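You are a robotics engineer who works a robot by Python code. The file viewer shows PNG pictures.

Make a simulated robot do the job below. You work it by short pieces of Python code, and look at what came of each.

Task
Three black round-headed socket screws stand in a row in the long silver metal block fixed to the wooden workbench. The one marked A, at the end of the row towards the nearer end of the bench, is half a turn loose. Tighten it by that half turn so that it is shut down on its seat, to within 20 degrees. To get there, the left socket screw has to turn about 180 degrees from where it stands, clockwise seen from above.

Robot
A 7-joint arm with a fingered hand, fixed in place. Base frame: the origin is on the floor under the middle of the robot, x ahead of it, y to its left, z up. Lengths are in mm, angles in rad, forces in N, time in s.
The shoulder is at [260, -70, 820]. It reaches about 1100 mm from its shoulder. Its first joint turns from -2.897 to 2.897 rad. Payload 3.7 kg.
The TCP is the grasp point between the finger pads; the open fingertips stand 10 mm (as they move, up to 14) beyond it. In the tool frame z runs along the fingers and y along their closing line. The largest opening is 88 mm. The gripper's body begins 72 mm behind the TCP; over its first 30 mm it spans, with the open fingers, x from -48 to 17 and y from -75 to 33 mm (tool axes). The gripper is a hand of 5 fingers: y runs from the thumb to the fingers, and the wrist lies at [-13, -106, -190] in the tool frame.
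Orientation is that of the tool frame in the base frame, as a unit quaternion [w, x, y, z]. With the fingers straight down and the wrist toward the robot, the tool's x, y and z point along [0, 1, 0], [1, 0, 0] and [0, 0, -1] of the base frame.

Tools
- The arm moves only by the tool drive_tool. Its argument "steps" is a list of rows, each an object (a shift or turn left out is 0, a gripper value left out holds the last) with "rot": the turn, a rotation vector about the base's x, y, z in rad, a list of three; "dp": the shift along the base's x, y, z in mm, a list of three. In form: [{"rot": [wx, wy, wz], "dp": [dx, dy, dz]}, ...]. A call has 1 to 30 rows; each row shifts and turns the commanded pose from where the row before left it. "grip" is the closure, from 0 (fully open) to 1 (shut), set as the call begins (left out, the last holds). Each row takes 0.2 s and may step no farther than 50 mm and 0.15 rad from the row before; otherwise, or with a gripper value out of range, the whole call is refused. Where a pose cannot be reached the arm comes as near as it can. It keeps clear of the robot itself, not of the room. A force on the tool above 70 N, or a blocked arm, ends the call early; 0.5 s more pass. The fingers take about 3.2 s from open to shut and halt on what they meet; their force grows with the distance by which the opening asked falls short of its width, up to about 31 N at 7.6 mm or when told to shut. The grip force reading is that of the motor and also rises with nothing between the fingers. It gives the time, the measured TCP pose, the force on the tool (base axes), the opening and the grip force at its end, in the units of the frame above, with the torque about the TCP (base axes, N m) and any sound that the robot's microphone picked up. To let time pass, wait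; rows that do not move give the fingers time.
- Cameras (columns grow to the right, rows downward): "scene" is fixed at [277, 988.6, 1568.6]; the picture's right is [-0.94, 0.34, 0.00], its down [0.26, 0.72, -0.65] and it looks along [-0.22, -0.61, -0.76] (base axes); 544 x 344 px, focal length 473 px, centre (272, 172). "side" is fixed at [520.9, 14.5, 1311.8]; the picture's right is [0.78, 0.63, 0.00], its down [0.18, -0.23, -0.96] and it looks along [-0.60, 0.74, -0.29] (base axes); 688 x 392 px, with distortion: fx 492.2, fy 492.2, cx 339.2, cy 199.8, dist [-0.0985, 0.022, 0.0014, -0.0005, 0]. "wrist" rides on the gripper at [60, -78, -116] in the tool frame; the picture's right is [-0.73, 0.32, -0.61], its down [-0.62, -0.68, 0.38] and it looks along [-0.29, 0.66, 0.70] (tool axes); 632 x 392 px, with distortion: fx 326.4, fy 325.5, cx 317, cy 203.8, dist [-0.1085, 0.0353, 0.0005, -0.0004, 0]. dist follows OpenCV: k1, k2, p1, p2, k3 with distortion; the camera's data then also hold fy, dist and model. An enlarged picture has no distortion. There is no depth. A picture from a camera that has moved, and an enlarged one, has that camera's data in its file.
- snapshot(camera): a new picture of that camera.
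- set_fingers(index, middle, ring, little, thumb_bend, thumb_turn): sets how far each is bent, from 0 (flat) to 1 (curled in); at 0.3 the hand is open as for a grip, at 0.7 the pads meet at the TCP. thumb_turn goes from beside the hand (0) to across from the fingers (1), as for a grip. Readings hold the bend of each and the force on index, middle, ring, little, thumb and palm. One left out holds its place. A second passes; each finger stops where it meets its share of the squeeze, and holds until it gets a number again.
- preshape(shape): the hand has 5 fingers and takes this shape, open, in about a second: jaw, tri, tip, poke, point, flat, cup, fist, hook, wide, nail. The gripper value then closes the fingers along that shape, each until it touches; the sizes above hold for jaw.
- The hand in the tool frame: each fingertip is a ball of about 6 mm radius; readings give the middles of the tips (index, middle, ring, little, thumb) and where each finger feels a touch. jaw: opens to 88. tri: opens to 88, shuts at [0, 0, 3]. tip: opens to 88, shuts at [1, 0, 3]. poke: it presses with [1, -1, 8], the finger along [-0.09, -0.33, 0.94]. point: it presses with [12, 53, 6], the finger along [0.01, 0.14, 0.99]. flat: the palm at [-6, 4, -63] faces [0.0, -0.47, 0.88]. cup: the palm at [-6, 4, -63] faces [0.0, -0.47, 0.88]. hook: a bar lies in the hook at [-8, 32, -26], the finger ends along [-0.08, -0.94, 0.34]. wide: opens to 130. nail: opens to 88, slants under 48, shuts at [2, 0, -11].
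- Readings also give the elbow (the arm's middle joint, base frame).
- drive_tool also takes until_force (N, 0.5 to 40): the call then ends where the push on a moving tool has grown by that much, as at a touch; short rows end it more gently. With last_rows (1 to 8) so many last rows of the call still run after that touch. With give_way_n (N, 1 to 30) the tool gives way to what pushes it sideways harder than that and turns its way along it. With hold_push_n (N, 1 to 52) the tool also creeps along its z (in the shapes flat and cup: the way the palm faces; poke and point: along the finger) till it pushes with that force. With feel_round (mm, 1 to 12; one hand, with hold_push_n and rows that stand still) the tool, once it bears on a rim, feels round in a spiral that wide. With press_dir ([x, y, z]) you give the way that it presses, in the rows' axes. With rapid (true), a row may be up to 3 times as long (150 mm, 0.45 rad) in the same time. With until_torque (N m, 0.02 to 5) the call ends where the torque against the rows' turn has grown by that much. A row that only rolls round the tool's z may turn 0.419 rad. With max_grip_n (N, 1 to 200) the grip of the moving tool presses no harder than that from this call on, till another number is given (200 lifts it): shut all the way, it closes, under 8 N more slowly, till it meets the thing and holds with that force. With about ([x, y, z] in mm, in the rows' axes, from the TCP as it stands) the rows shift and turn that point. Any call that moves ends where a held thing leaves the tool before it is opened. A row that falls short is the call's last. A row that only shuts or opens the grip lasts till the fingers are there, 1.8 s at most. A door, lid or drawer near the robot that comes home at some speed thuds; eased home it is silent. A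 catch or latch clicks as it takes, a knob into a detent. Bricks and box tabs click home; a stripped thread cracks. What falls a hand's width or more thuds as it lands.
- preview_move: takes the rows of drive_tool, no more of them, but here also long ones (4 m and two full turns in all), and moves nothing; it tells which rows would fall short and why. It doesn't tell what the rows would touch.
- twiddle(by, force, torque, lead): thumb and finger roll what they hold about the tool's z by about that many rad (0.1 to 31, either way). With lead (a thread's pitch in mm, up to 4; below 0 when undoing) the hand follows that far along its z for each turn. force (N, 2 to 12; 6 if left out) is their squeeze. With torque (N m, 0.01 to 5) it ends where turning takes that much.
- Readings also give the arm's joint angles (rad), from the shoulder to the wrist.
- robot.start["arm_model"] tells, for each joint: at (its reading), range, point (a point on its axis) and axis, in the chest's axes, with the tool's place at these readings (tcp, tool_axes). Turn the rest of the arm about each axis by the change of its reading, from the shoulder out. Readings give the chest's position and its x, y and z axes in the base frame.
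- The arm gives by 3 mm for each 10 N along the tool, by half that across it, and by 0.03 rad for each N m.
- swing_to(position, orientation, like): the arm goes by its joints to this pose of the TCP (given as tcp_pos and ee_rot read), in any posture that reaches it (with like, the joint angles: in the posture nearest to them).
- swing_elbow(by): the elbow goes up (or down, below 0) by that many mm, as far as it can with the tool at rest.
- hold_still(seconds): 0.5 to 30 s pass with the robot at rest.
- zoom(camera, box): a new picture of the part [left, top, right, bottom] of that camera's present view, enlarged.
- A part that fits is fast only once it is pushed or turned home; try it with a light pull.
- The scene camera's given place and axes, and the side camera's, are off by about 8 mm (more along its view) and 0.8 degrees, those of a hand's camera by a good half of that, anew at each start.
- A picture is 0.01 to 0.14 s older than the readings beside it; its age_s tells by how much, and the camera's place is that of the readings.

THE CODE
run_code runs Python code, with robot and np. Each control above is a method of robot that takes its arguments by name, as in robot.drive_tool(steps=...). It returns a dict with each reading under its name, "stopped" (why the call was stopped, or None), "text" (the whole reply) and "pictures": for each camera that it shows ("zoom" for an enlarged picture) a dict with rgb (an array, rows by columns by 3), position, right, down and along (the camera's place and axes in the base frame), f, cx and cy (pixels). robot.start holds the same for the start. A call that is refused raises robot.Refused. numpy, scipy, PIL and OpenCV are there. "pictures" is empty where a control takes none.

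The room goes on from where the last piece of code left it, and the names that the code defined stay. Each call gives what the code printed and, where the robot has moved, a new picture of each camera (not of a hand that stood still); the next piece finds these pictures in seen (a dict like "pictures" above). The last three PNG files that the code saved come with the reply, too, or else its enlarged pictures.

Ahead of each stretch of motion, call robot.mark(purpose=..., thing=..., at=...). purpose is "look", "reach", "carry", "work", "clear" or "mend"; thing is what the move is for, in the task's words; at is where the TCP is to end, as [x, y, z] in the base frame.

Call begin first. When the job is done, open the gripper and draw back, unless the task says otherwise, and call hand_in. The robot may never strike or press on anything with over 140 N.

Request:
begin()

```text
The code runs in /workdir/runs/start0.
clock: 0.0
tcp_pos: [-14.1, 390.8, 1110.6]
ee_rot: [0.0, 0.707, 0.708, 0.001]
force: [-0.4, 0.5, 0.3]
ft_torque: [-0.02, 0.0, 0.0]
grip_width: 87.5
gripper_force: 0.0
shape: jaw
bend: [0.3, 0.3, 0.3, 0.3, 0.3, 0.97]
finger forces: [0.0, 0.0, 0.0, 0.1, 0.0, 0.1]
fingertips: [[4.8, 48.9, 2.1], [-8.7, 49.6, 3.1], [-22.6, 50.2, 0.0], [-35.8, 47.8, -15.7], [0.5, -50.4, 1.5]]
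joint angles: [0.079, -0.84, 1.377, 1.269, 0.209, 1.857, 1.381]
elbow: [-79.3, -2.3, 1137.8]
chest position: [260.3, 0.5, 820.1]
chest axes: [[1.0, 0.0, -0.0002], [0.0, 1.0, -0.0003], [0.0002, 0.0003, 1.0]]
at 0 s; pictures: scene, wrist, side
```

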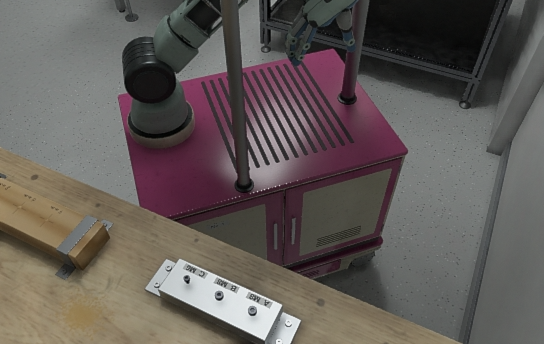

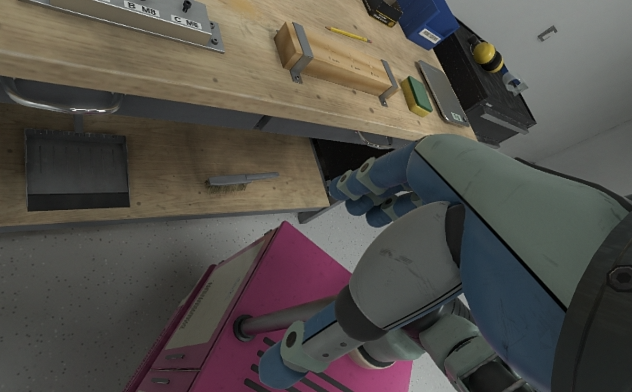

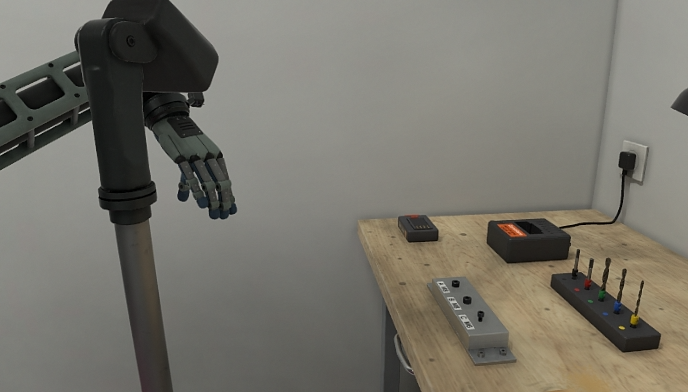

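```python
print(robot.start.keys())
print(robot.start['arm_model'])
for k,p in robot.start['pictures'].items():
    print(k,{a:b for a,b in p.items() if a!='rgb'})
z1=robot.zoom(camera='scene',box=[140,240,310,344])
z2=robot.zoom(camera='side',box=[410,260,540,375])
z3=robot.zoom(camera='side',box=[350,190,688,392])
```

```text
dict_keys(['stopped', 'text', 'clock', 'tcp_pos', 'ee_rot', 'force', 'ft_torque', 'grip_width', 'gripper_force', 'shape', 'bend', 'finger forces', 'fingertips', 'joint angles', 'elbow', 'chest position', 'chest axes', 'pictures', 'arm_model'])
{'at': [0.07784, -0.83968, 1.37689, 1.26903, 0.20944, 1.85633, 1.37986], 'range': [[-2.86234, 2.86234], [-1.46608, 2.05949], [-2.56563, 2.56563], [0.03491, 2.56563], [-2.86234, 2.86234], [-2.00713, 2.00713], [-3.00197, 3.00197]], 'point': [[-0.1, -70.2, -159.6], [-0.1, -70.3, 0.4], [-104.0, -62.2, 93.8], [-337.8, -2.8, 317.7], [-373.4, 112.0, 387.1], [-380.5, 376.9, 481.5], [-338.4, 377.0, 425.6]], 'axis': [[0.0002, 0.0003, -1.0], [0.0777, 0.997, 0.0003], [-0.7423, 0.0577, 0.6676], [-0.6381, 0.2432, -0.7305], [-0.0254, 0.9416, 0.3357], [-0.7842, 0.1895, -0.5909], [0.6021, 0.0018, -0.7984]], 'slides': [False, False, False, False, False, False, False], 'tcp': [-274.6, 389.9, 291.7], 'tool_axes': [[-0.0013, 1.0, 0.0013], [1.0, 0.0013, 0.0003], [0.0003, 0.0013, -1.0]]}
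scene {'position': array([ 277. ,  988.6, 1568.6]), 'right': array([-0.9393,  0.3431,  0.    ]), 'down': array([ 0.2614,  0.7155, -0.6478]), 'along': array([-0.2223, -0.6085, -0.7618]), 'f': 472.6, 'cx': 272.0, 'cy': 172.0, 'age_s': 0.047}
wrist {'position': array([ -92.5,  449.5, 1227.5]), 'right': array([ 0.3233, -0.7265,  0.6064]), 'down': array([-0.6806, -0.6238, -0.3845]), 'along': array([ 0.6575, -0.2885, -0.6961]), 'f': 326.4, 'cx': 317.0, 'cy': 203.8, 'fy': 325.5, 'dist': array([-0.1085,  0.0353,  0.0005, -0.0004,  0.    ]), 'model': 'radial', 'age_s': 0.05}
side {'position': array([ 520.9,   14.5, 1311.8]), 'right': array([0.7772, 0.6292, 0.    ]), 'down': array([ 0.1837, -0.2268, -0.9565]), 'along': array([-0.6018,  0.7434, -0.2919]), 'f': 492.2, 'cx': 339.2, 'cy': 199.8, 'fy': 492.2, 'dist': array([-0.0985,  0.022 ,  0.0014, -0.0005,  0.    ]), 'model': 'radial', 'age_s': 0.047}
at 0 s; pictures: 002_zoom.png, 003_zoom.png, 004_zoom.png
```

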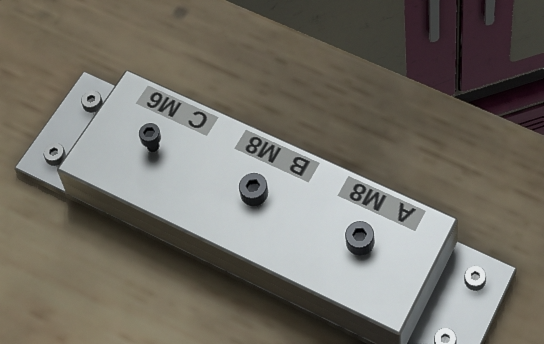

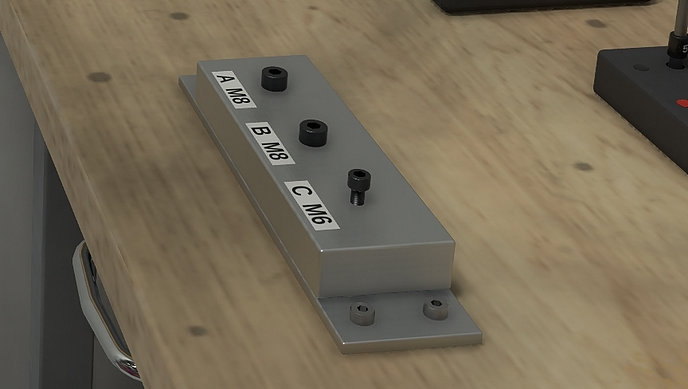

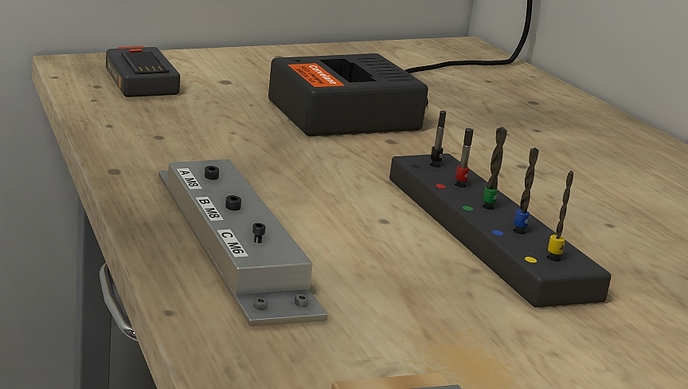

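```python
from PIL import Image
zs=robot.zoom(camera='scene',box=[222,292,282,330])['pictures']['zoom']
zd=robot.zoom(camera='side',box=[425,266,487,302])['pictures']['zoom']
zw=robot.zoom(camera='wrist',box=[300,0,560,160])['pictures']['zoom']
for p in (zs,zd,zw): print({a:b for a,b in p.items() if a!='rgb'},p['rgb'].shape)
```

```text
{'position': array([ 277. ,  988.6, 1568.6]), 'right': array([-0.9393,  0.3431,  0.    ]), 'down': array([ 0.2614,  0.7155, -0.6478]), 'along': array([-0.2223, -0.6085, -0.7618]), 'f': 4278.0, 'cx': 453.1, 'cy': -1086.3, 'age_s': 0.047} (344, 544, 3)
{'position': array([ 520.9,   14.5, 1311.8]), 'right': array([0.7772, 0.6292, 0.    ]), 'down': array([ 0.1837, -0.2268, -0.9565]), 'along': array([-0.6018,  0.7434, -0.2919]), 'f': 5181.1, 'cx': -898.4, 'cy': -700.3, 'age_s': 0.047} (389, 688, 3)
{'position': array([ -92.5,  449.5, 1227.5]), 'right': array([ 0.3233, -0.7265,  0.6064]), 'down': array([-0.6806, -0.6238, -0.3845]), 'along': array([ 0.6575, -0.2885, -0.6961]), 'f': 714.4, 'cx': 46.5, 'cy': 485.6, 'age_s': 0.05} (389, 632, 3)
at 0 s; pictures: 005_zoom.png, 006_zoom.png, 007_zoom.png
```

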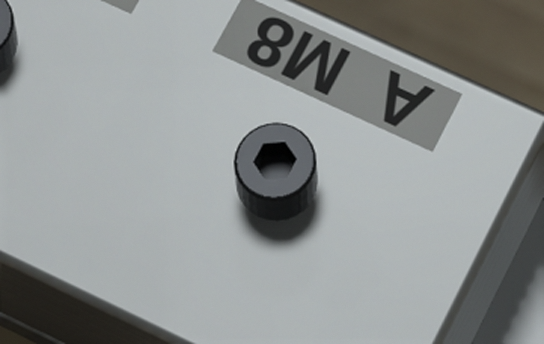

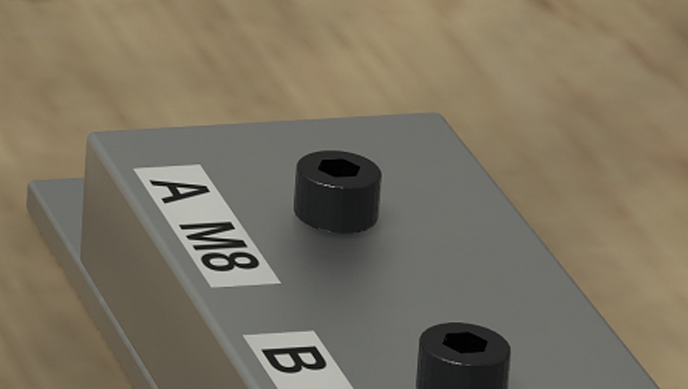

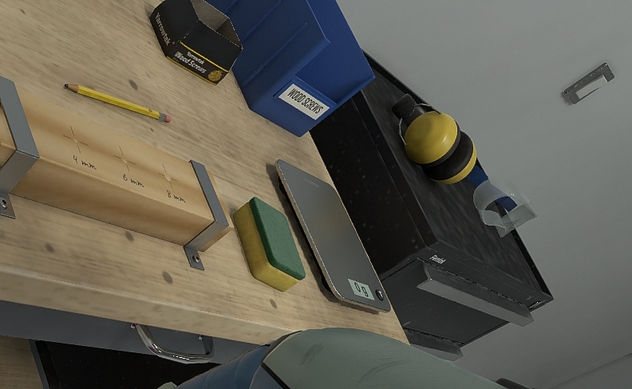

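```python
import cv2
from scipy.spatial.transform import Rotation as Rot
def ray(p,u,v):
    f=p['f'];fy=p.get('fy',f)
    if 'dist' in p:
        K=np.array([[f,0,p['cx']],[0,fy,p['cy']],[0,0,1]])
        x,y=cv2.undistortPoints(np.array([[[u,v]]],float),K,np.array(p['dist']))[0,0]
    else: x,y=(u-p['cx'])/f,(v-p['cy'])/fy
    d=x*np.array(p['right'])+y*np.array(p['down'])+np.array(p['along'])
    return np.array(p['position'],float),d/np.linalg.norm(d)
def tri(rs):
    A=np.zeros((3,3));b=np.zeros(3)
    for o,d in rs:
        M=np.eye(3)-np.outer(d,d);A+=M;b+=M@o
    X=np.linalg.solve(A,b)
    return X,[np.linalg.norm(np.cross(X-o,d)) for o,d in rs]
def proj(p,X):
    X=np.atleast_2d(X)-np.array(p['position'])
    x=X@p['right']/(X@p['along']);y=X@p['down']/(X@p['along'])
    if 'dist' in p:
        k1,k2,p1,p2,k3=p['dist'];r=x*x+y*y;s=1+k1*r+k2*r*r+k3*r**3
        x,y=x*s+2*p1*x*y+p2*(r+2*x*x),y*s+p1*(r+2*y*y)+2*p2*x*y
    return np.c_[x*p['f']+p['cx'],y*p.get('fy',p['f'])+p['cy']]
A,e=tri([ray(zs,275,160),ray(zd,339,168)]);print(A,e)
print('diam',82/4278*(A-zs['position'])@zs['along'],86/5181*(A-zd['position'])@zd['along'])
p1=z1['pictures']['zoom'];p2=z2['pictures']['zoom']
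for n,a,b in [('A',(360,234),(275,72)),('B',(253,185),(313,126)),('C',(149,132),(359,175)),('c1',(127,71),(321,250)),('c2',(60,166),(455,241)),('c3',(457,219),(198,61)),('c4',(402,334),(307,55)),('f1',(91,99),(362,309)),('f2',(53,152),(436,304))]:
    print(n,tri([ray(p1,*a),ray(p2,*b)]))
zw0=robot.zoom(camera='wrist',box=[110,0,240,70])['pictures']['zoom']
```

```text
[205.90106354 715.05644548 941.53143244] [np.float64(0.5057808304158053), np.float64(0.5057808304158827)]
diam 12.649954479639602 13.585400851307051
A (array([205.81076388, 715.10924189, 941.44709091]), [np.float64(0.32939055573890164), np.float64(0.3293905557389346)])
B (array([243.92052915, 676.49323488, 940.06921904]), [np.float64(0.3575838410428542), np.float64(0.3575838410428574)])
C (array([282.31984381, 638.10672393, 945.15049651]), [np.float64(1.2455234507468913), np.float64(1.2455234507468234)])
c1 (array([285.15210067, 594.43325473, 929.85585453]), [np.float64(1.6108975125170129), np.float64(1.6108975125170992)])
c2 (array([326.52921171, 633.88916803, 931.74205614]), [np.float64(3.2244584471862314), np.float64(3.224458447186316)])
c3 (array([161.06892351, 718.79797701, 932.03728834]), [np.float64(1.1755776937034519), np.float64(1.175577693703514)])
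c4 (array([202.67849234, 759.97734839, 933.25708311]), [np.float64(0.013401377563865183), np.float64(0.013401377563843126)])
f1 (array([305.75160682, 592.06376345, 910.95928721]), [np.float64(2.080557686824894), np.float64(2.080557686825038)])
f2 (array([328.81093811, 614.09020493, 911.61359105]), [np.float64(2.3061055762143594), np.float64(2.3061055762143585)])
at 0 s; pictures: 008_zoom.png
```

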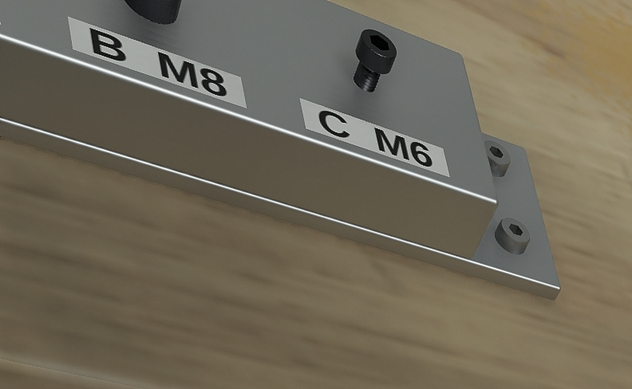

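```python
for n,a,b,c in [('C',(149,132),(359,175),(377,44)),('c1',(127,71),(321,250),(496,202)),('c2',(60,166),(455,241),(463,54)),('f1',(91,99),(362,309),(514,230)),('f2',(53,152),(436,304),(496,153))]:
    rs=[ray(p1,*a),ray(p2,*b),ray(zw0,*c)]
    print(n,tri(rs)[0].round(1),np.round(tri(rs)[1],1),tri([rs[0],rs[2]])[0].round(1),tri(rs[1:])[0].round(1))
def Rq(q): return Rot.from_quat([q[1],q[2],q[3],q[0]])
def rows_to(cur,pos,R,n):
    dp=np.array(pos)-np.array(cur['tcp_pos']);rv=(R*Rq(cur['ee_rot']).inv()).as_rotvec()
    return [{'dp':(dp/n).tolist(),'rot':(rv/n).tolist()} for i in range(n)]
R0=Rot.from_matrix(np.array([[0,1,0],[1,0,0],[0,0,-1.]]).T)
for yaw in (-30,0,20,45,70,90):
    R=Rot.from_euler('z',yaw,degrees=True)*R0
    r=robot.preview_move(steps=rows_to(robot.start,[206,715,1000],R,10)+[{'dp':[0,0,-65]}])
    print(yaw,r['text'])
```

```text
C [286.8 627.9 947.2] [11.   3.4 11.6] [287.7 626.4 943.2] [289.7 618.1 953.7]
c1 [289.7 584.  932.9] [11.6  3.3 12. ] [290.1 582.2 929.4] [293.2 574.5 939.8]
c2 [330.7 623.6 934.3] [11.8  3.9 11.8] [330.3 621.7 931.1] [334.5 614.1 940.7]
f1 [310.  582.  914.4] [11.5  3.1 11.8] [310.3 580.3 911.2] [313.5 572.8 921.4]
f2 [332.9 604.  914.6] [11.5  3.4 11.8] [333.3 602.2 911.1] [335.9 594.4 921.6]
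-30 would fall short: row 7, 8, 9, 10, 11 (row 7: the arm would meet the robot's body; short by 30.0 mm and 0.035 rad; no clear posture reaches the last pose from here; it does with the tool turned by [0.506, 0.14, 0.0] rad about the base axes)
fingertips at the last pose, as now bent (base frame): [[251.0, 694.0, 933.0], [244.0, 681.0, 932.0], [237.0, 669.0, 935.0], [229.0, 659.0, 951.0], [162.0, 739.0, 934.0]]
0 would fall short: row 8, 9, 10, 11 (row 8: the arm would meet the robot's body; short by 31.0 mm and 0.0 rad; another posture of the arm reaches the last pose)
fingertips at the last pose, as now bent (base frame): [[255.0, 719.0, 933.0], [256.0, 705.0, 932.0], [256.0, 691.0, 935.0], [254.0, 678.0, 951.0], [156.0, 714.0, 934.0]]
20 would fall short: row 9, 10, 11 (row 9: the arm would meet the robot's body; short by 31.0 mm and 0.017 rad; another posture of the arm reaches the last pose)
fingertips at the last pose, as now bent (base frame): [[250.0, 736.0, 933.0], [256.0, 723.0, 932.0], [260.0, 710.0, 935.0], [263.0, 697.0, 951.0], [159.0, 697.0, 934.0]]
45 would fall short: row 10, 11 (row 10: the arm would meet the robot's body; short by 38.0 mm and 0.07 rad; another posture of the arm reaches the last pose)
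fingertips at the last pose, as now bent (base frame): [[237.0, 752.0, 933.0], [247.0, 743.0, 932.0], [257.0, 733.0, 935.0], [265.0, 723.0, 951.0], [170.0, 679.0, 934.0]]
70 would fall short: row 10, 11 (row 10: the arm would meet the robot's body; short by 41.0 mm and 0.122 rad; another posture of the arm reaches the last pose)
fingertips at the last pose, as now bent (base frame): [[218.0, 762.0, 933.0], [231.0, 758.0, 932.0], [244.0, 753.0, 935.0], [256.0, 747.0, 951.0], [189.0, 667.0, 934.0]]
90 would fall short: row 9, 10, 11 (row 9: the arm would meet the robot's body; short by 18.0 mm and 0.07 rad; another posture of the arm reaches the last pose)
fingertips at the last pose, as now bent (base frame): [[201.0, 763.0, 933.0], [215.0, 764.0, 932.0], [229.0, 764.0, 935.0], [242.0, 762.0, 951.0], [206.0, 664.0, 934.0]]
at 0 s; pictures: scene, wrist, side
```

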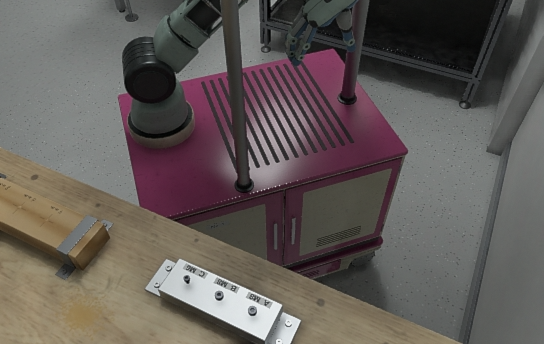

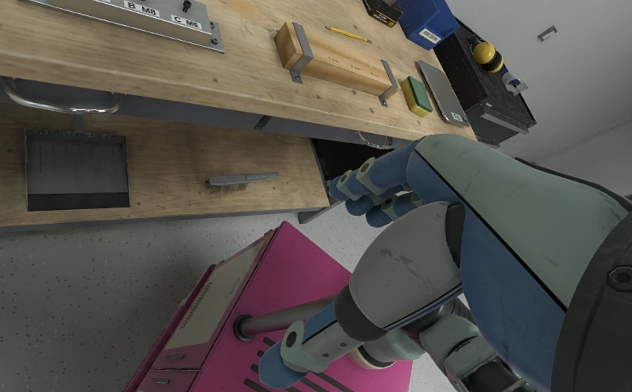

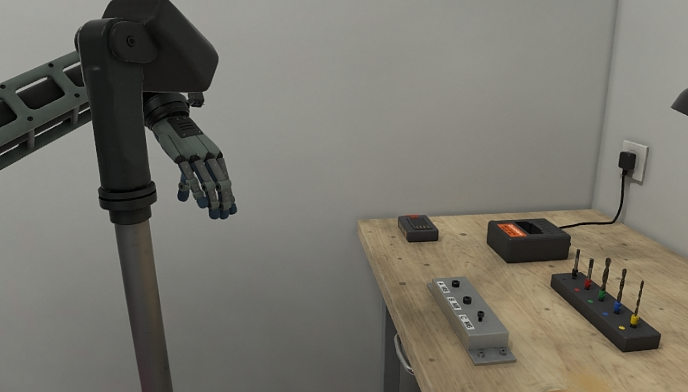

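```python
S=robot.start['pictures']
def atz(r,z):
    o,d=r;return o+d*(z-o[2])/d[2]
for z in (400,450,500,550):
    print(z,atz(ray(S['scene'],161,126),z).round(),atz(ray(S['scene'],244,186),z).round(),atz(ray(S['scene'],347,99),z).round())
def xy_int(r1,r2):
    t=np.linalg.solve(np.c_[r1[1][:2],-r2[1][:2]],r2[0][:2]-r1[0][:2]);return r1[0]+t[0]*r1[1],r2[0]+t[1]*r2[1]
print(xy_int(ray(S['scene'],244,186),ray(S['side'],133,230)))
for yaw in (30,55,80,100,110,120,135,150,180,-60,-90):
    R=Rot.from_euler('z',yaw,degrees=True)*R0
    r=robot.preview_move(steps=rows_to(robot.start,[208,705,1000],R,10)+[{'dp':[0,0,-65]}])
    print(yaw,r['text'].split('\n')[0])
print(r.keys())
z=robot.zoom(camera='scene',box=[100,0,420,200])
z=robot.zoom(camera='side',box=[0,0,350,240])
```

```text
400 [ 232. -280.  400.] [ 39.  79. 400.] [-450. -185.  400.]
450 [ 234. -226.  450.] [ 49. 118. 450.] [-419. -135.  450.]
500 [ 236. -172.  500.] [ 60. 157. 500.] [-388.  -85.  500.]
550 [ 237. -117.  550.] [ 70. 196. 550.] [-357.  -34.  550.]
(array([ 79.97218325, 235.19606094, 600.249226  ]), array([  79.97218325,  235.19606094, 1143.68625801]))
30 would fall short: row 10, 11 (row 10: the arm would meet the robot's body; short by 40.0 mm and 0.052 rad; another posture of the arm reaches the last pose)
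55 would fall short: row 10, 11 (row 10: the arm would meet the robot's body; short by 20.0 mm and 0.052 rad; another posture of the arm reaches the last pose)
80 would fall short: row 10, 11 (row 10: the arm would meet the robot's body; short by 40.0 mm and 0.14 rad; another posture of the arm reaches the last pose)
100 would fall short: row 8, 10, 11 (row 8: the arm would meet the robot's body; short by 10.0 mm and 0.052 rad; another posture of the arm reaches the last pose)
110 would fall short: row 8, 9, 10, 11 (row 8: the arm would meet the robot's body; short by 36.0 mm and 0.157 rad; another posture of the arm reaches the last pose)
120 would fall short: row 7, 9, 10, 11 (row 7: the arm would meet the robot's body; short by 19.0 mm and 0.105 rad; another posture of the arm reaches the last pose)
135 would fall short: row 7, 9, 10, 11 (row 7: the arm would meet the robot's body; short by 36.0 mm and 0.209 rad; another posture of the arm reaches the last pose)
150 would fall short: row 6, 8, 9, 10, 11 (row 6: the arm would meet the robot's body; short by 5.0 mm and 0.035 rad; another posture of the arm reaches the last pose)
180 would fall short: row 4, 8, 9, 10, 11 (row 4: the arm would meet the robot's body; short by 5.0 mm and 0.035 rad; another posture of the arm reaches the last pose)
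-60 would fall short: row 5, 6, 7, 8, 9, 10, 11 (row 5: the arm would meet the robot's body; short by 16.0 mm and 0.035 rad; no clear posture reaches the last pose from here)
-90 would fall short: row 3, 4, 5, 6, 7, 8, 9, 10, 11 (row 3: joint 6 at its end (1 is at the shoulder); short by 6.0 mm and 0.017 rad; no clear posture reaches the last pose from here)
dict_keys(['stopped', 'text', 'would fall short', 'fingertips at the last pose, as now bent (base frame)', 'pictures'])
at 0 s; pictures: scene, wrist, side, 027_zoom.png, 028_zoom.png
```

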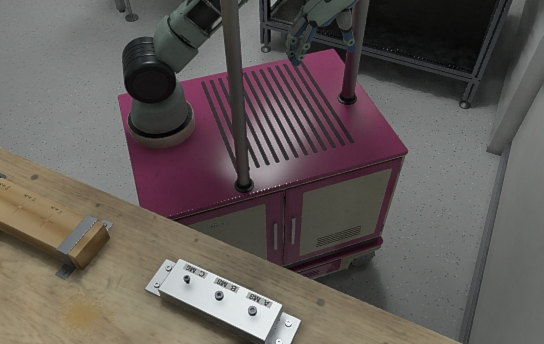

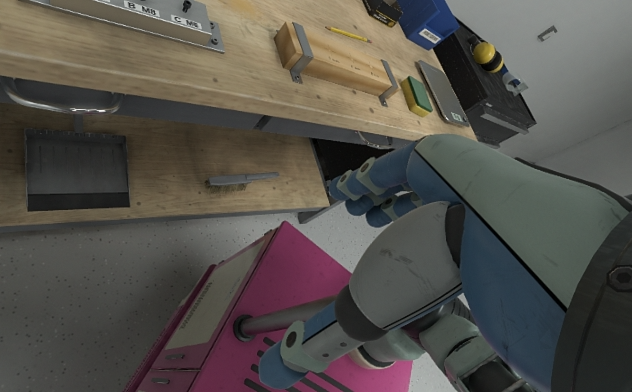

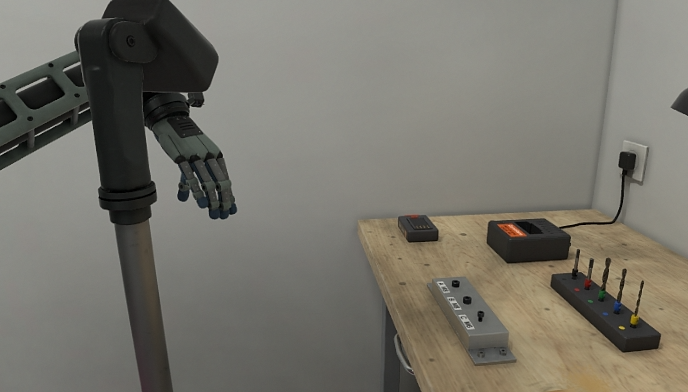

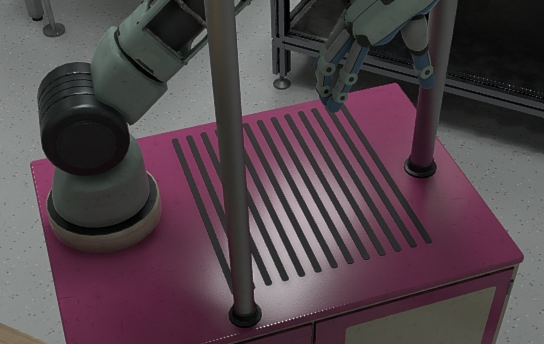

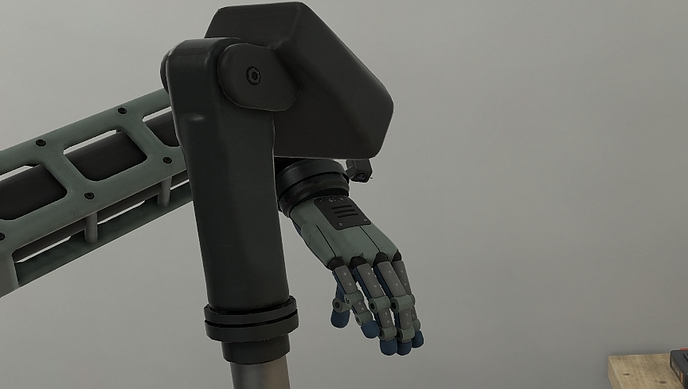

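```python
am=robot.start['arm_model'];C0=np.array(robot.start['chest position']);CA=np.array(robot.start['chest axes']).T
q0=np.array(am['at']);P0=np.array(am['point']);AX=np.array(am['axis']);AX/=np.linalg.norm(AX,axis=1)[:,None];RG=np.array(am['range'])
def fk(q):
    Rm=np.eye(3);t=np.zeros(3);pts=[]
    for i in range(7):
        pts.append(Rm@P0[i]+t)
        Ri=Rot.from_rotvec(AX[i]*(q[i]-q0[i])).as_matrix()
        t=t+Rm@(P0[i]-Ri@P0[i]);Rm=Rm@Ri
    return CA@(Rm@np.array(am['tcp'])+t)+C0,CA@Rm@np.array(am['tool_axes']).T,np.array(pts)@CA.T+C0
print(fk(q0)[2].round(),fk(np.zeros(7))[2].round(),fk(np.zeros(7))[:2])
def Ry(y): return Rot.from_euler('z',y,degrees=True)*R0
for yaw in (35,45,50,55,60,65,75):
  for tgt in ([208,705,980],[208,705,938]):
    r=robot.preview_move(steps=rows_to(robot.start,tgt,Ry(yaw),25))
    print(yaw,tgt,r['text'].split('\n')[0])
# mast outline
for uv in [(116,230),(150,228),(100,200),(156,195),(78,30),(112,0),(170,0),(218,55),(207,92),(143,92)]:
    o,d=ray(S['side'],*uv);m=np.array([80,235])-o[:2];t=(m@m)/(m@d[:2]);print(uv,(o+t*d).round())
```

```text
[[ 260.  -70.  661.]
 [ 260.  -70.  821.]
 [ 156.  -62.  914.]
 [ -77.   -2. 1138.]
 [-113.  113. 1207.]
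 [-120.  378. 1302.]
 [ -78.  378. 1246.]] [[ 260.  -70.  661.]
 [ 260.  -70.  821.]
 [ 260.  -70.  960.]
 [ 302.  -70. 1287.]
 [ 260.  -70. 1419.]
 [ 260.  -70. 1701.]
 [ 260.  -70. 1770.]] (array([ 289.83472757,  -57.04185593, 1915.84612346]), array([[-1.47266823e-04, -7.98659732e-01,  6.01783023e-01],
       [ 1.00000172e+00, -1.10418263e-04,  9.73669952e-05],
       [-1.13920429e-05,  6.01784407e-01,  7.98660793e-01]]))
35 [208, 705, 980] would fall short: row 24, 25 (row 24: the arm would meet the robot's body; short by 8.0 mm and 0.017 rad; another posture of the arm reaches the last pose)
35 [208, 705, 938] would fall short: row 25 (row 25: the arm would meet the robot's body; short by 9.0 mm and 0.017 rad; another posture of the arm reaches the last pose)
45 [208, 705, 980] would fall short: row 25 (row 25: the arm would meet the robot's body; short by 17.0 mm and 0.035 rad; another posture of the arm reaches the last pose)
45 [208, 705, 938] every row is in reach
50 [208, 705, 980] would fall short: row 25 (row 25: the arm would meet the robot's body; short by 17.0 mm and 0.035 rad; another posture of the arm reaches the last pose)
50 [208, 705, 938] every row is in reach
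55 [208, 705, 980] would fall short: row 25 (row 25: the arm would meet the robot's body; short by 13.0 mm and 0.035 rad; another posture of the arm reaches the last pose)
55 [208, 705, 938] every row is in reach
60 [208, 705, 980] would fall short: row 25 (row 25: the arm would meet the robot's body; short by 16.0 mm and 0.035 rad; another posture of the arm reaches the last pose)
60 [208, 705, 938] every row is in reach
65 [208, 705, 980] would fall short: row 24 (row 24: the arm would meet the robot's body; short by 8.0 mm and 0.017 rad; another posture of the arm reaches the last pose)
65 [208, 705, 938] would fall short: row 25 (row 25: the arm would meet the robot's body; short by 6.0 mm and 0.017 rad; another posture of the arm reaches the last pose)
75 [208, 705, 980] would fall short: row 24 (row 24: the arm would meet the robot's body; short by 14.0 mm and 0.052 rad; another posture of the arm reaches the last pose)
75 [208, 705, 938] would fall short: row 24 (row 24: the arm would meet the robot's body; short by 7.0 mm and 0.017 rad; another posture of the arm reaches the last pose)
(116, 230) [  73.  221. 1146.]
(150, 228) [  87.  250. 1143.]
(100, 200) [  68.  212. 1178.]
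(156, 195) [  91.  258. 1177.]
(78, 30) [  68.  212. 1333.]
(112, 0) [  82.  239. 1359.]
(170, 0) [ 104.  284. 1359.]
(218, 55) [ 123.  320. 1309.]
(207, 92) [ 117.  309. 1274.]
(143, 92) [  91.  256. 1277.]
at 0 s; pictures: scene, wrist, side
```

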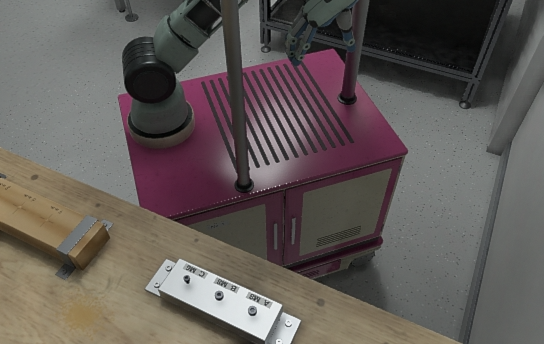

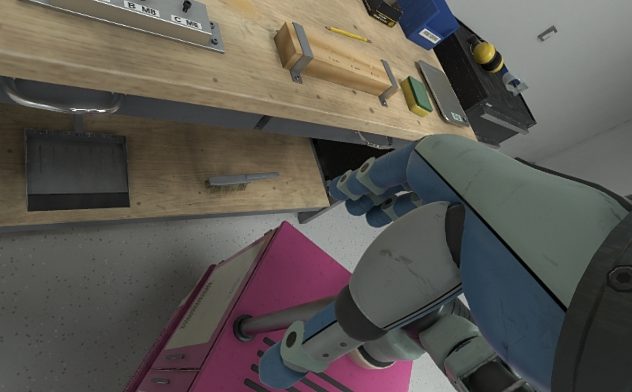

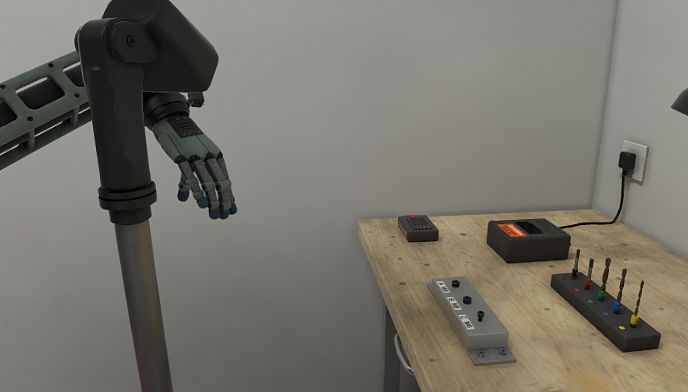

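```python
from scipy.interpolate import CubicSpline,PchipInterpolator
def path_rows(cur,wps,n=None,step=42,ease=True):
    # wps: list of (x,y,z,yaw)
    Rc=Rq(cur['ee_rot']);y0=np.degrees((Rc*R0.inv()).as_rotvec()[2])
    W=np.array([list(cur['tcp_pos'])+[y0]]+[list(w) for w in wps],float)
    s=np.r_[0,np.cumsum(np.linalg.norm(np.diff(W[:,:3],axis=0),axis=1))]
    cs=CubicSpline(s,W,bc_type='natural')
    ss=np.linspace(0,s[-1],600);X=cs(ss);L=np.r_[0,np.cumsum(np.linalg.norm(np.diff(X[:,:3],axis=0),axis=1))]
    if n is None: n=int(np.ceil(L[-1]/step))+2
    w=np.ones(n)
    if ease and n>4: w[0]=w[-1]=.35;w[1]=w[-2]=.72
    Y=cs(np.interp(np.r_[0,np.cumsum(w)]/w.sum()*L[-1],L,ss))
    rows=[];Rp=Rc
    for i in range(1,n+1):
        Rn=Ry(Y[i,3]);rows.append({'dp':(Y[i,:3]-Y[i-1,:3]).tolist(),'rot':(Rn*Rp.inv()).as_rotvec().tolist()});Rp=Rn
    return rows,L[-1]
cands={}
for z in (1300,1350,1400):
  for (a,b) in [((-30,340,0,45),(150,400,0,70)),((-20,290,0,30),(160,350,0,60)),((0,240,0,10),(180,310,0,45)),((-40,330,0,70),(120,400,0,90))]:
    wps=[(a[0],a[1],z-30,a[3]),(b[0],b[1],z,b[3]),(208,690,1030,75)]
    rows,L=path_rows(robot.start,wps)
    r=robot.preview_move(steps=rows[:29]+[{'dp':[0,15,-90]}])
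    print(wps,len(rows),round(L),r['text'].split('\n')[0])
```

```text
[(-30, 340, 1270, 45), (150, 400, 1300, 70), (208, 690, 1030, 75)] 22 805 would fall short: row 8, 9, 10, 11, 12, 17, 21, 22, 23 (row 8: the arm would meet the robot's body; short by 12.0 mm and 0.017 rad; another posture of the arm reaches the last pose)
[(-20, 290, 1270, 30), (160, 350, 1300, 60), (208, 690, 1030, 75)] 23 866 would fall short: row 6, 7, 8, 9, 10, 11, 12, 13, 14, 15, 16, 17, 18, 19, 20, 21, 22, 23, 24 (row 6: the arm would meet the robot's body; short by 35.0 mm and 0.14 rad; another posture of the arm reaches the last pose)
[(0, 240, 1270, 10), (180, 310, 1300, 45), (208, 690, 1030, 75)] 25 935 would fall short: row 5, 6, 7, 8, 9, 10, 11, 12, 13, 14, 15, 16, 17, 18, 19, 20, 21, 22, 23, 24, 25, 26 (row 5: joint 6 at its end (1 is at the shoulder); short by 40.0 mm and 0.017 rad; another posture of the arm reaches the last pose)
[(-40, 330, 1270, 70), (120, 400, 1300, 90), (208, 690, 1030, 75)] 21 797 would fall short: row 8, 9, 10, 11, 12, 13, 14, 15, 16, 17, 18, 19, 20, 21, 22 (row 8: the arm would meet the robot's body; short by 38.0 mm and 0.052 rad; another posture of the arm reaches the last pose)
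[(-30, 340, 1320, 45), (150, 400, 1350, 70), (208, 690, 1030, 75)] 24 893 would fall short: row 23, 24, 25 (row 23: the arm would meet the robot's body; short by 10.0 mm and 0.0 rad; another posture of the arm reaches the last pose)
[(-20, 290, 1320, 30), (160, 350, 1350, 60), (208, 690, 1030, 75)] 25 948 would fall short: row 6, 7, 8, 9, 10, 11, 12, 13, 14, 15, 16, 17, 18, 19, 20, 21, 22, 23, 24, 25, 26 (row 6: joint 6 at its end (1 is at the shoulder); short by 23.0 mm and 0.052 rad; another posture of the arm reaches the last pose)
[(0, 240, 1320, 10), (180, 310, 1350, 45), (208, 690, 1030, 75)] 27 1009 would fall short: row 4, 5, 6, 7, 8, 9, 10, 11, 12, 13, 14, 15, 16, 17, 18, 19, 20, 21, 22, 23, 24, 25, 26, 27, 28 (row 4: joint 6 at its end (1 is at the shoulder); short by 21.0 mm and 0.0 rad; another posture of the arm reaches the last pose)
[(-40, 330, 1320, 70), (120, 400, 1350, 90), (208, 690, 1030, 75)] 24 885 would fall short: row 23, 24, 25 (row 23: the arm would meet the robot's body; short by 10.0 mm and 0.017 rad; another posture of the arm reaches the last pose)
[(-30, 340, 1370, 45), (150, 400, 1400, 70), (208, 690, 1030, 75)] 26 987 would fall short: row 6, 7, 8, 9, 25, 26, 27 (row 6: joint 6 at its end (1 is at the shoulder); short by 23.0 mm and 0.07 rad; another posture of the arm reaches the last pose)
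[(-20, 290, 1370, 30), (160, 350, 1400, 60), (208, 690, 1030, 75)] 27 1036 would fall short: row 4, 5, 6, 7, 8, 9, 10, 11, 12, 13, 14, 15, 16, 17, 18, 19, 20, 21, 22, 23, 24, 25, 26, 27, 28 (row 4: joint 6 at its end (1 is at the shoulder); short by 7.0 mm and 0.0 rad; another posture of the arm reaches the last pose)
[(0, 240, 1370, 10), (180, 310, 1400, 45), (208, 690, 1030, 75)] 28 1092 would fall short: row 4, 5, 6, 7, 8, 9, 10, 11, 12, 13, 14, 15, 16, 17, 18, 19, 20, 21, 22, 23, 24, 25, 26, 27, 28, 29 (row 4: joint 6 at its end (1 is at the shoulder); short by 42.0 mm and 0.0 rad; another posture of the arm reaches the last pose)
[(-40, 330, 1370, 70), (120, 400, 1400, 90), (208, 690, 1030, 75)] 26 978 would fall short: row 25, 26, 27 (row 25: the arm would meet the robot's body; short by 15.0 mm and 0.017 rad; another posture of the arm reaches the last pose)
at 0 s; pictures: scene, wrist, side
```

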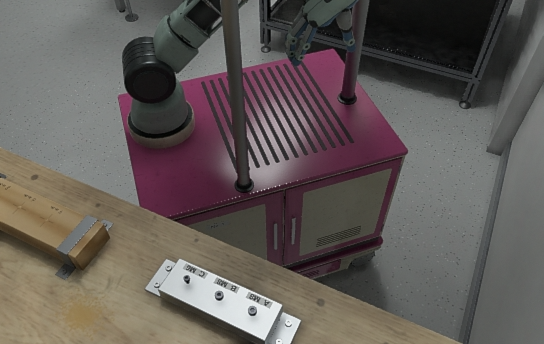

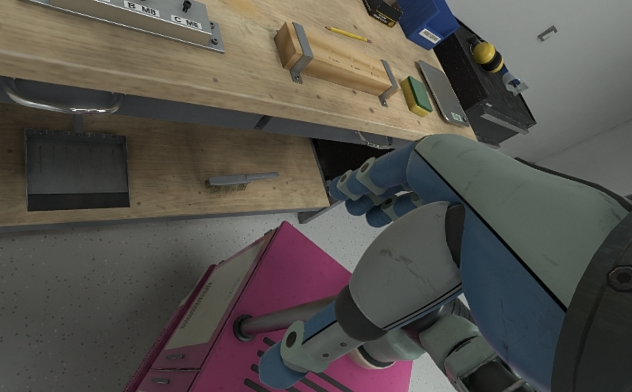

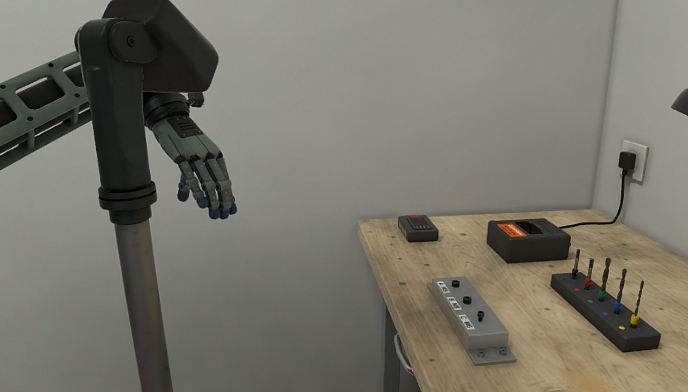

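```python
for z in (1335,1360):
 for b in [(190,410,80),(240,420,75),(290,430,75)]:
  for yf in (45,70,100):
    wps=[(-15,350,z-30,65),(b[0],b[1],z,b[2]),(215,690,1030,yf)]
    rows,L=path_rows(robot.start,wps,step=44)
    r=robot.preview_move(steps=rows[:28]+[{'dp':[-10,20,-90]},{'rot':[0,0,-.6]}])
    print(wps,len(rows),round(L),r['text'].split('\n')[0])
```

```text
[(-15, 350, 1305, 65), (190, 410, 1335, 80), (215, 690, 1030, 45)] 22 877 every row is in reach
[(-15, 350, 1305, 65), (190, 410, 1335, 80), (215, 690, 1030, 70)] 22 877 every row is in reach
[(-15, 350, 1305, 65), (190, 410, 1335, 80), (215, 690, 1030, 100)] 22 877 every row is in reach
[(-15, 350, 1305, 65), (240, 420, 1335, 75), (215, 690, 1030, 45)] 24 925 every row is in reach
[(-15, 350, 1305, 65), (240, 420, 1335, 75), (215, 690, 1030, 70)] 24 925 every row is in reach
[(-15, 350, 1305, 65), (240, 420, 1335, 75), (215, 690, 1030, 100)] 24 925 every row is in reach
[(-15, 350, 1305, 65), (290, 430, 1335, 75), (215, 690, 1030, 45)] 25 980 every row is in reach
[(-15, 350, 1305, 65), (290, 430, 1335, 75), (215, 690, 1030, 70)] 25 980 every row is in reach
[(-15, 350, 1305, 65), (290, 430, 1335, 75), (215, 690, 1030, 100)] 25 980 every row is in reach
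[(-15, 350, 1330, 65), (190, 410, 1360, 80), (215, 690, 1030, 45)] 23 924 would fall short: row 19, 20, 21, 22, 23, 24, 25 (row 19: the arm would meet the robot's body; short by 32.0 mm and 0.052 rad; another posture of the arm reaches the last pose)
[(-15, 350, 1330, 65), (190, 410, 1360, 80), (215, 690, 1030, 70)] 23 924 would fall short: row 22, 23, 24, 25 (row 22: the arm would meet the robot's body; short by 11.0 mm and 0.0 rad; another posture of the arm reaches the last pose)
[(-15, 350, 1330, 65), (190, 410, 1360, 80), (215, 690, 1030, 100)] 23 924 would fall short: row 24, 25 (row 24: the arm would meet the robot's body; short by 68.0 mm and 0.0 rad; another posture of the arm reaches the last pose)
[(-15, 350, 1330, 65), (240, 420, 1360, 75), (215, 690, 1030, 45)] 25 971 would fall short: row 21, 22, 23, 24, 25, 26, 27 (row 21: the arm would meet the robot's body; short by 29.0 mm and 0.035 rad; another posture of the arm reaches the last pose)
[(-15, 350, 1330, 65), (240, 420, 1360, 75), (215, 690, 1030, 70)] 25 971 would fall short: row 24, 25, 26, 27 (row 24: the arm would meet the robot's body; short by 10.0 mm and 0.0 rad; another posture of the arm reaches the last pose)
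[(-15, 350, 1330, 65), (240, 420, 1360, 75), (215, 690, 1030, 100)] 25 971 would fall short: row 26, 27 (row 26: the arm would meet the robot's body; short by 70.0 mm and 0.0 rad; another posture of the arm reaches the last pose)
[(-15, 350, 1330, 65), (290, 430, 1360, 75), (215, 690, 1030, 45)] 26 1026 would fall short: row 22, 23, 24, 25, 26, 27, 28 (row 22: the arm would meet the robot's body; short by 22.0 mm and 0.017 rad; another posture of the arm reaches the last pose)
[(-15, 350, 1330, 65), (290, 430, 1360, 75), (215, 690, 1030, 70)] 26 1026 would fall short: row 25, 26, 27, 28 (row 25: the arm would meet the robot's body; short by 21.0 mm and 0.0 rad; another posture of the arm reaches the last pose)
[(-15, 350, 1330, 65), (290, 430, 1360, 75), (215, 690, 1030, 100)] 26 1026 would fall short: row 27, 28 (row 27: the arm would meet the robot's body; short by 69.0 mm and 0.0 rad; another posture of the arm reaches the last pose)
at 0 s; pictures: scene, wrist, side
```

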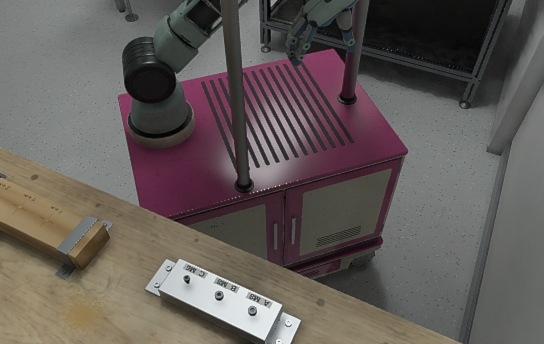

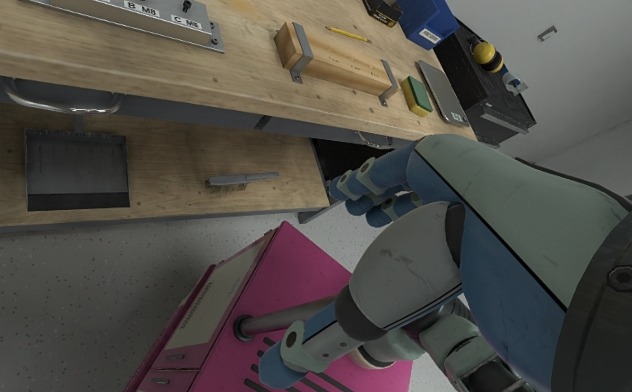

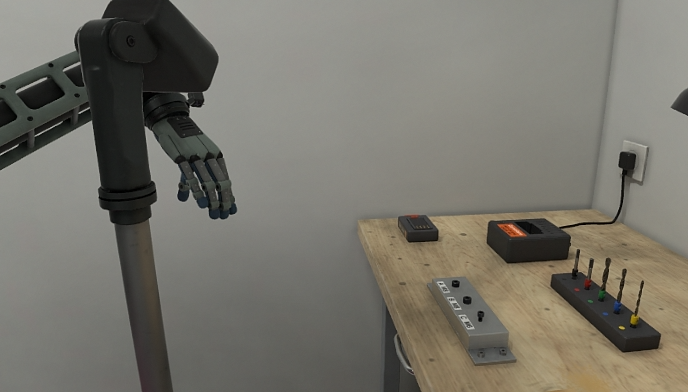

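```python
robot.mark(purpose='reach',thing='socket screw A',at=[208,702,1005])
cur=robot.preshape(shape='tip');print(cur['text'])
for z in (1315,1325,1335,1345):
 for b in [(180,410,75),(205,415,75),(230,420,75)]:
    wps=[(-15,350,z-30,62),(b[0],b[1],z,b[2]),(208,702,1005,58)]
    rows,L=path_rows(cur,wps,step=44)
    r=robot.preview_move(steps=rows[:27]+[{'dp':[-5,10,-65]},{'rot':[0,0,-.8]},{'rot':[0,0,1.5]}])
    print(wps,len(rows),round(L),round(max(np.linalg.norm(x['rot']) for x in rows),3),r['text'].split('\n')[0])
```

```text
clock: 0.9
tcp_pos: [-14.1, 390.7, 1110.6]
ee_rot: [0.0, 0.707, 0.708, 0.001]
force: [0.4, -0.5, -0.7]
ft_torque: [0.02, -0.02, -0.02]
grip_width: 87.9
gripper_force: 0.0
shape: tip
bend: [0.31, 0.9, 0.92, 0.92, 0.33, 0.97]
finger forces: [0.0, 0.0, 0.1, 0.0, 0.0, 0.0]
fingertips: [[0.1, 48.9, 1.9], [-8.4, -4.0, -34.9], [-21.2, -7.0, -41.4], [-31.1, -6.4, -47.3], [0.5, -50.4, 1.5]]
joint angles: [0.079, -0.84, 1.377, 1.269, 0.209, 1.857, 1.381]
elbow: [-79.3, -2.3, 1137.8]
chest position: [260.2, 0.5, 820.1]
chest axes: [[1.0, 0.0, -0.0002], [0.0, 1.0, -0.0003], [0.0002, 0.0003, 1.0]]
[(-15, 350, 1285, 62), (180, 410, 1315, 75), (208, 702, 1005, 58)] 22 861 0.257 would fall short: row 8, 9, 10, 11, 12, 13, 14, 15, 16, 17, 18, 19, 20, 21, 22, 23, 24, 25 (row 8: the arm would meet the robot's body; short by 46.0 mm and 0.035 rad; another posture of the arm reaches the last pose)
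[(-15, 350, 1285, 62), (205, 415, 1315, 75), (208, 702, 1005, 58)] 23 884 0.252 would fall short: row 8, 9, 10, 11, 12, 13, 14, 15, 16, 17, 18, 19, 20, 21, 22, 23, 24, 25, 26 (row 8: the arm would meet the robot's body; short by 38.0 mm and 0.035 rad; another posture of the arm reaches the last pose)
[(-15, 350, 1285, 62), (230, 420, 1315, 75), (208, 702, 1005, 58)] 23 908 0.259 would fall short: row 8, 9, 10, 11, 12, 13, 14, 15, 16, 17, 18, 19, 20, 21, 22, 23, 24, 25, 26 (row 8: the arm would meet the robot's body; short by 43.0 mm and 0.035 rad; another posture of the arm reaches the last pose)
[(-15, 350, 1295, 62), (180, 410, 1325, 75), (208, 702, 1005, 58)] 22 879 0.249 would fall short: row 8 (row 8: the arm would meet the robot's body; short by 28.0 mm and 0.017 rad; another posture of the arm reaches the last pose)
[(-15, 350, 1295, 62), (205, 415, 1325, 75), (208, 702, 1005, 58)] 23 902 0.243 every row is in reach
[(-15, 350, 1295, 62), (230, 420, 1325, 75), (208, 702, 1005, 58)] 24 926 0.239 every row is in reach
[(-15, 350, 1305, 62), (180, 410, 1335, 75), (208, 702, 1005, 58)] 23 897 0.229 would fall short: row 20, 21, 22, 23, 24, 25, 26 (row 20: the arm would meet the robot's body; short by 9.0 mm and 0.0 rad; another posture of the arm reaches the last pose)
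[(-15, 350, 1305, 62), (205, 415, 1335, 75), (208, 702, 1005, 58)] 23 920 0.236 would fall short: row 20, 21, 22, 23, 24, 25, 26 (row 20: the arm would meet the robot's body; short by 44.0 mm and 0.035 rad; another posture of the arm reaches the last pose)
[(-15, 350, 1305, 62), (230, 420, 1335, 75), (208, 702, 1005, 58)] 24 944 0.231 would fall short: row 20, 22, 23, 24, 25, 26, 27 (row 20: the arm would meet the robot's body; short by 11.0 mm and 0.0 rad; another posture of the arm reaches the last pose)
[(-15, 350, 1315, 62), (180, 410, 1345, 75), (208, 702, 1005, 58)] 23 916 0.223 would fall short: row 20, 21, 22, 23, 24, 25, 26 (row 20: the arm would meet the robot's body; short by 43.0 mm and 0.035 rad; another posture of the arm reaches the last pose)
[(-15, 350, 1315, 62), (205, 415, 1345, 75), (208, 702, 1005, 58)] 24 938 0.219 would fall short: row 22, 23, 24, 25, 26, 27 (row 22: the arm would meet the robot's body; short by 39.0 mm and 0.017 rad; another posture of the arm reaches the last pose)
[(-15, 350, 1315, 62), (230, 420, 1345, 75), (208, 702, 1005, 58)] 24 963 0.224 would fall short: row 20, 22, 23, 24, 25, 26, 27 (row 20: the arm would meet the robot's body; short by 11.0 mm and 0.0 rad; another posture of the arm reaches the last pose)
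at 1 s; pictures: scene, wrist, side
```

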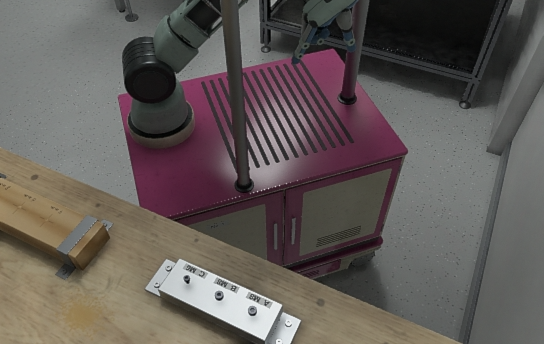

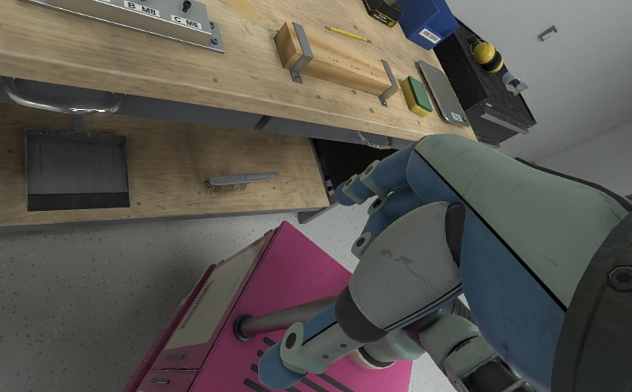

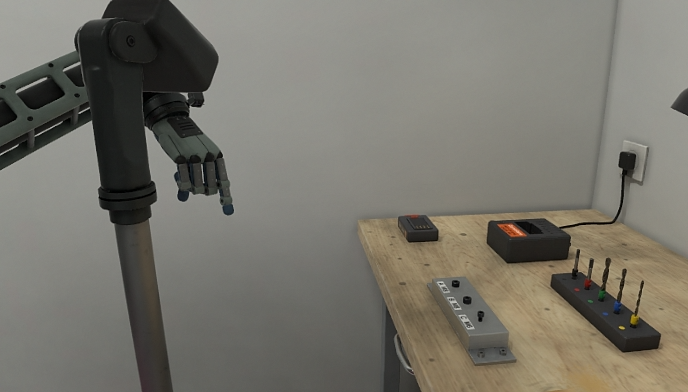

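```python
def path_rows(cur,wps,step=44,rstep=.135):
    Rc=Rq(cur['ee_rot']);y0=np.degrees((Rc*R0.inv()).as_rotvec()[2])
    W=np.array([list(cur['tcp_pos'])+[y0]]+[list(w) for w in wps],float)
    s=np.r_[0,np.cumsum(np.linalg.norm(np.diff(W[:,:3],axis=0),axis=1))]
    cs=CubicSpline(s,W,bc_type='natural')
    ss=np.linspace(0,s[-1],800);X=cs(ss)
    c=np.maximum(np.linalg.norm(np.diff(X[:,:3],axis=0),axis=1)/step,np.abs(np.radians(np.diff(X[:,3])))/rstep)
    L=np.r_[0,np.cumsum(c)];n=max(int(np.ceil(L[-1]))+2,5)
    w=np.ones(n);w[0]=w[-1]=.35;w[1]=w[-2]=.72
    Y=cs(np.interp(np.r_[0,np.cumsum(w)]/w.sum()*L[-1],L,ss))
    rows=[];Rp=Rc
    for i in range(1,n+1):
        Rn=Ry(Y[i,3]);rows.append({'dp':(Y[i,:3]-Y[i-1,:3]).tolist(),'rot':(Rn*Rp.inv()).as_rotvec().tolist()});Rp=Rn
    return rows
rows=path_rows(cur,[(-15,350,1315,62),(220,420,1335,70)])
r=robot.preview_move(steps=rows);print(len(rows),r['text'])
if 'every row is in reach' in r['text']:
    cur=robot.drive_tool(steps=rows,grip=0.66);print(cur['text'])
    apex=cur
```

```text
16 every row is in reach
fingertips at the last pose, as now bent (base frame): [[236.0, 465.0, 1334.0], [226.0, 414.0, 1371.0], [237.0, 406.0, 1378.0], [246.0, 402.0, 1383.0], [203.0, 372.0, 1335.0]]
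clock: 5.3
tcp_pos: [220.6, 420.9, 1335.8]
ee_rot: [0.0, 0.172, 0.985, -0.002]
force: [-0.2, -0.3, -0.5]
ft_torque: [0.02, 0.01, 0.0]
grip_width: 28.5
gripper_force: 0.0
shape: tip
bend: [0.56, 0.93, 0.95, 0.96, 0.57, 1.0]
finger forces: [0.0, 0.1, 0.0, 0.0, 0.0, 0.1]
fingertips: [[-1.0, 19.9, 3.1], [-7.1, -2.6, -39.3], [-21.5, -5.7, -46.8], [-30.7, -6.8, -52.2], [0.1, -21.7, 3.1]]
joint angles: [0.147, -0.175, 1.562, 1.026, 0.024, 1.487, 0.253]
elbow: [186.9, -17.5, 1278.9]
joints allow a turn about the tool's z of: [0.873, -1.571]
chest position: [260.6, 0.4, 820.0]
chest axes: [[1.0, 0.0, -0.0006], [0.0, 1.0, -0.0002], [0.0006, 0.0002, 1.0]]
at 5 s; pictures: scene, wrist, side
```

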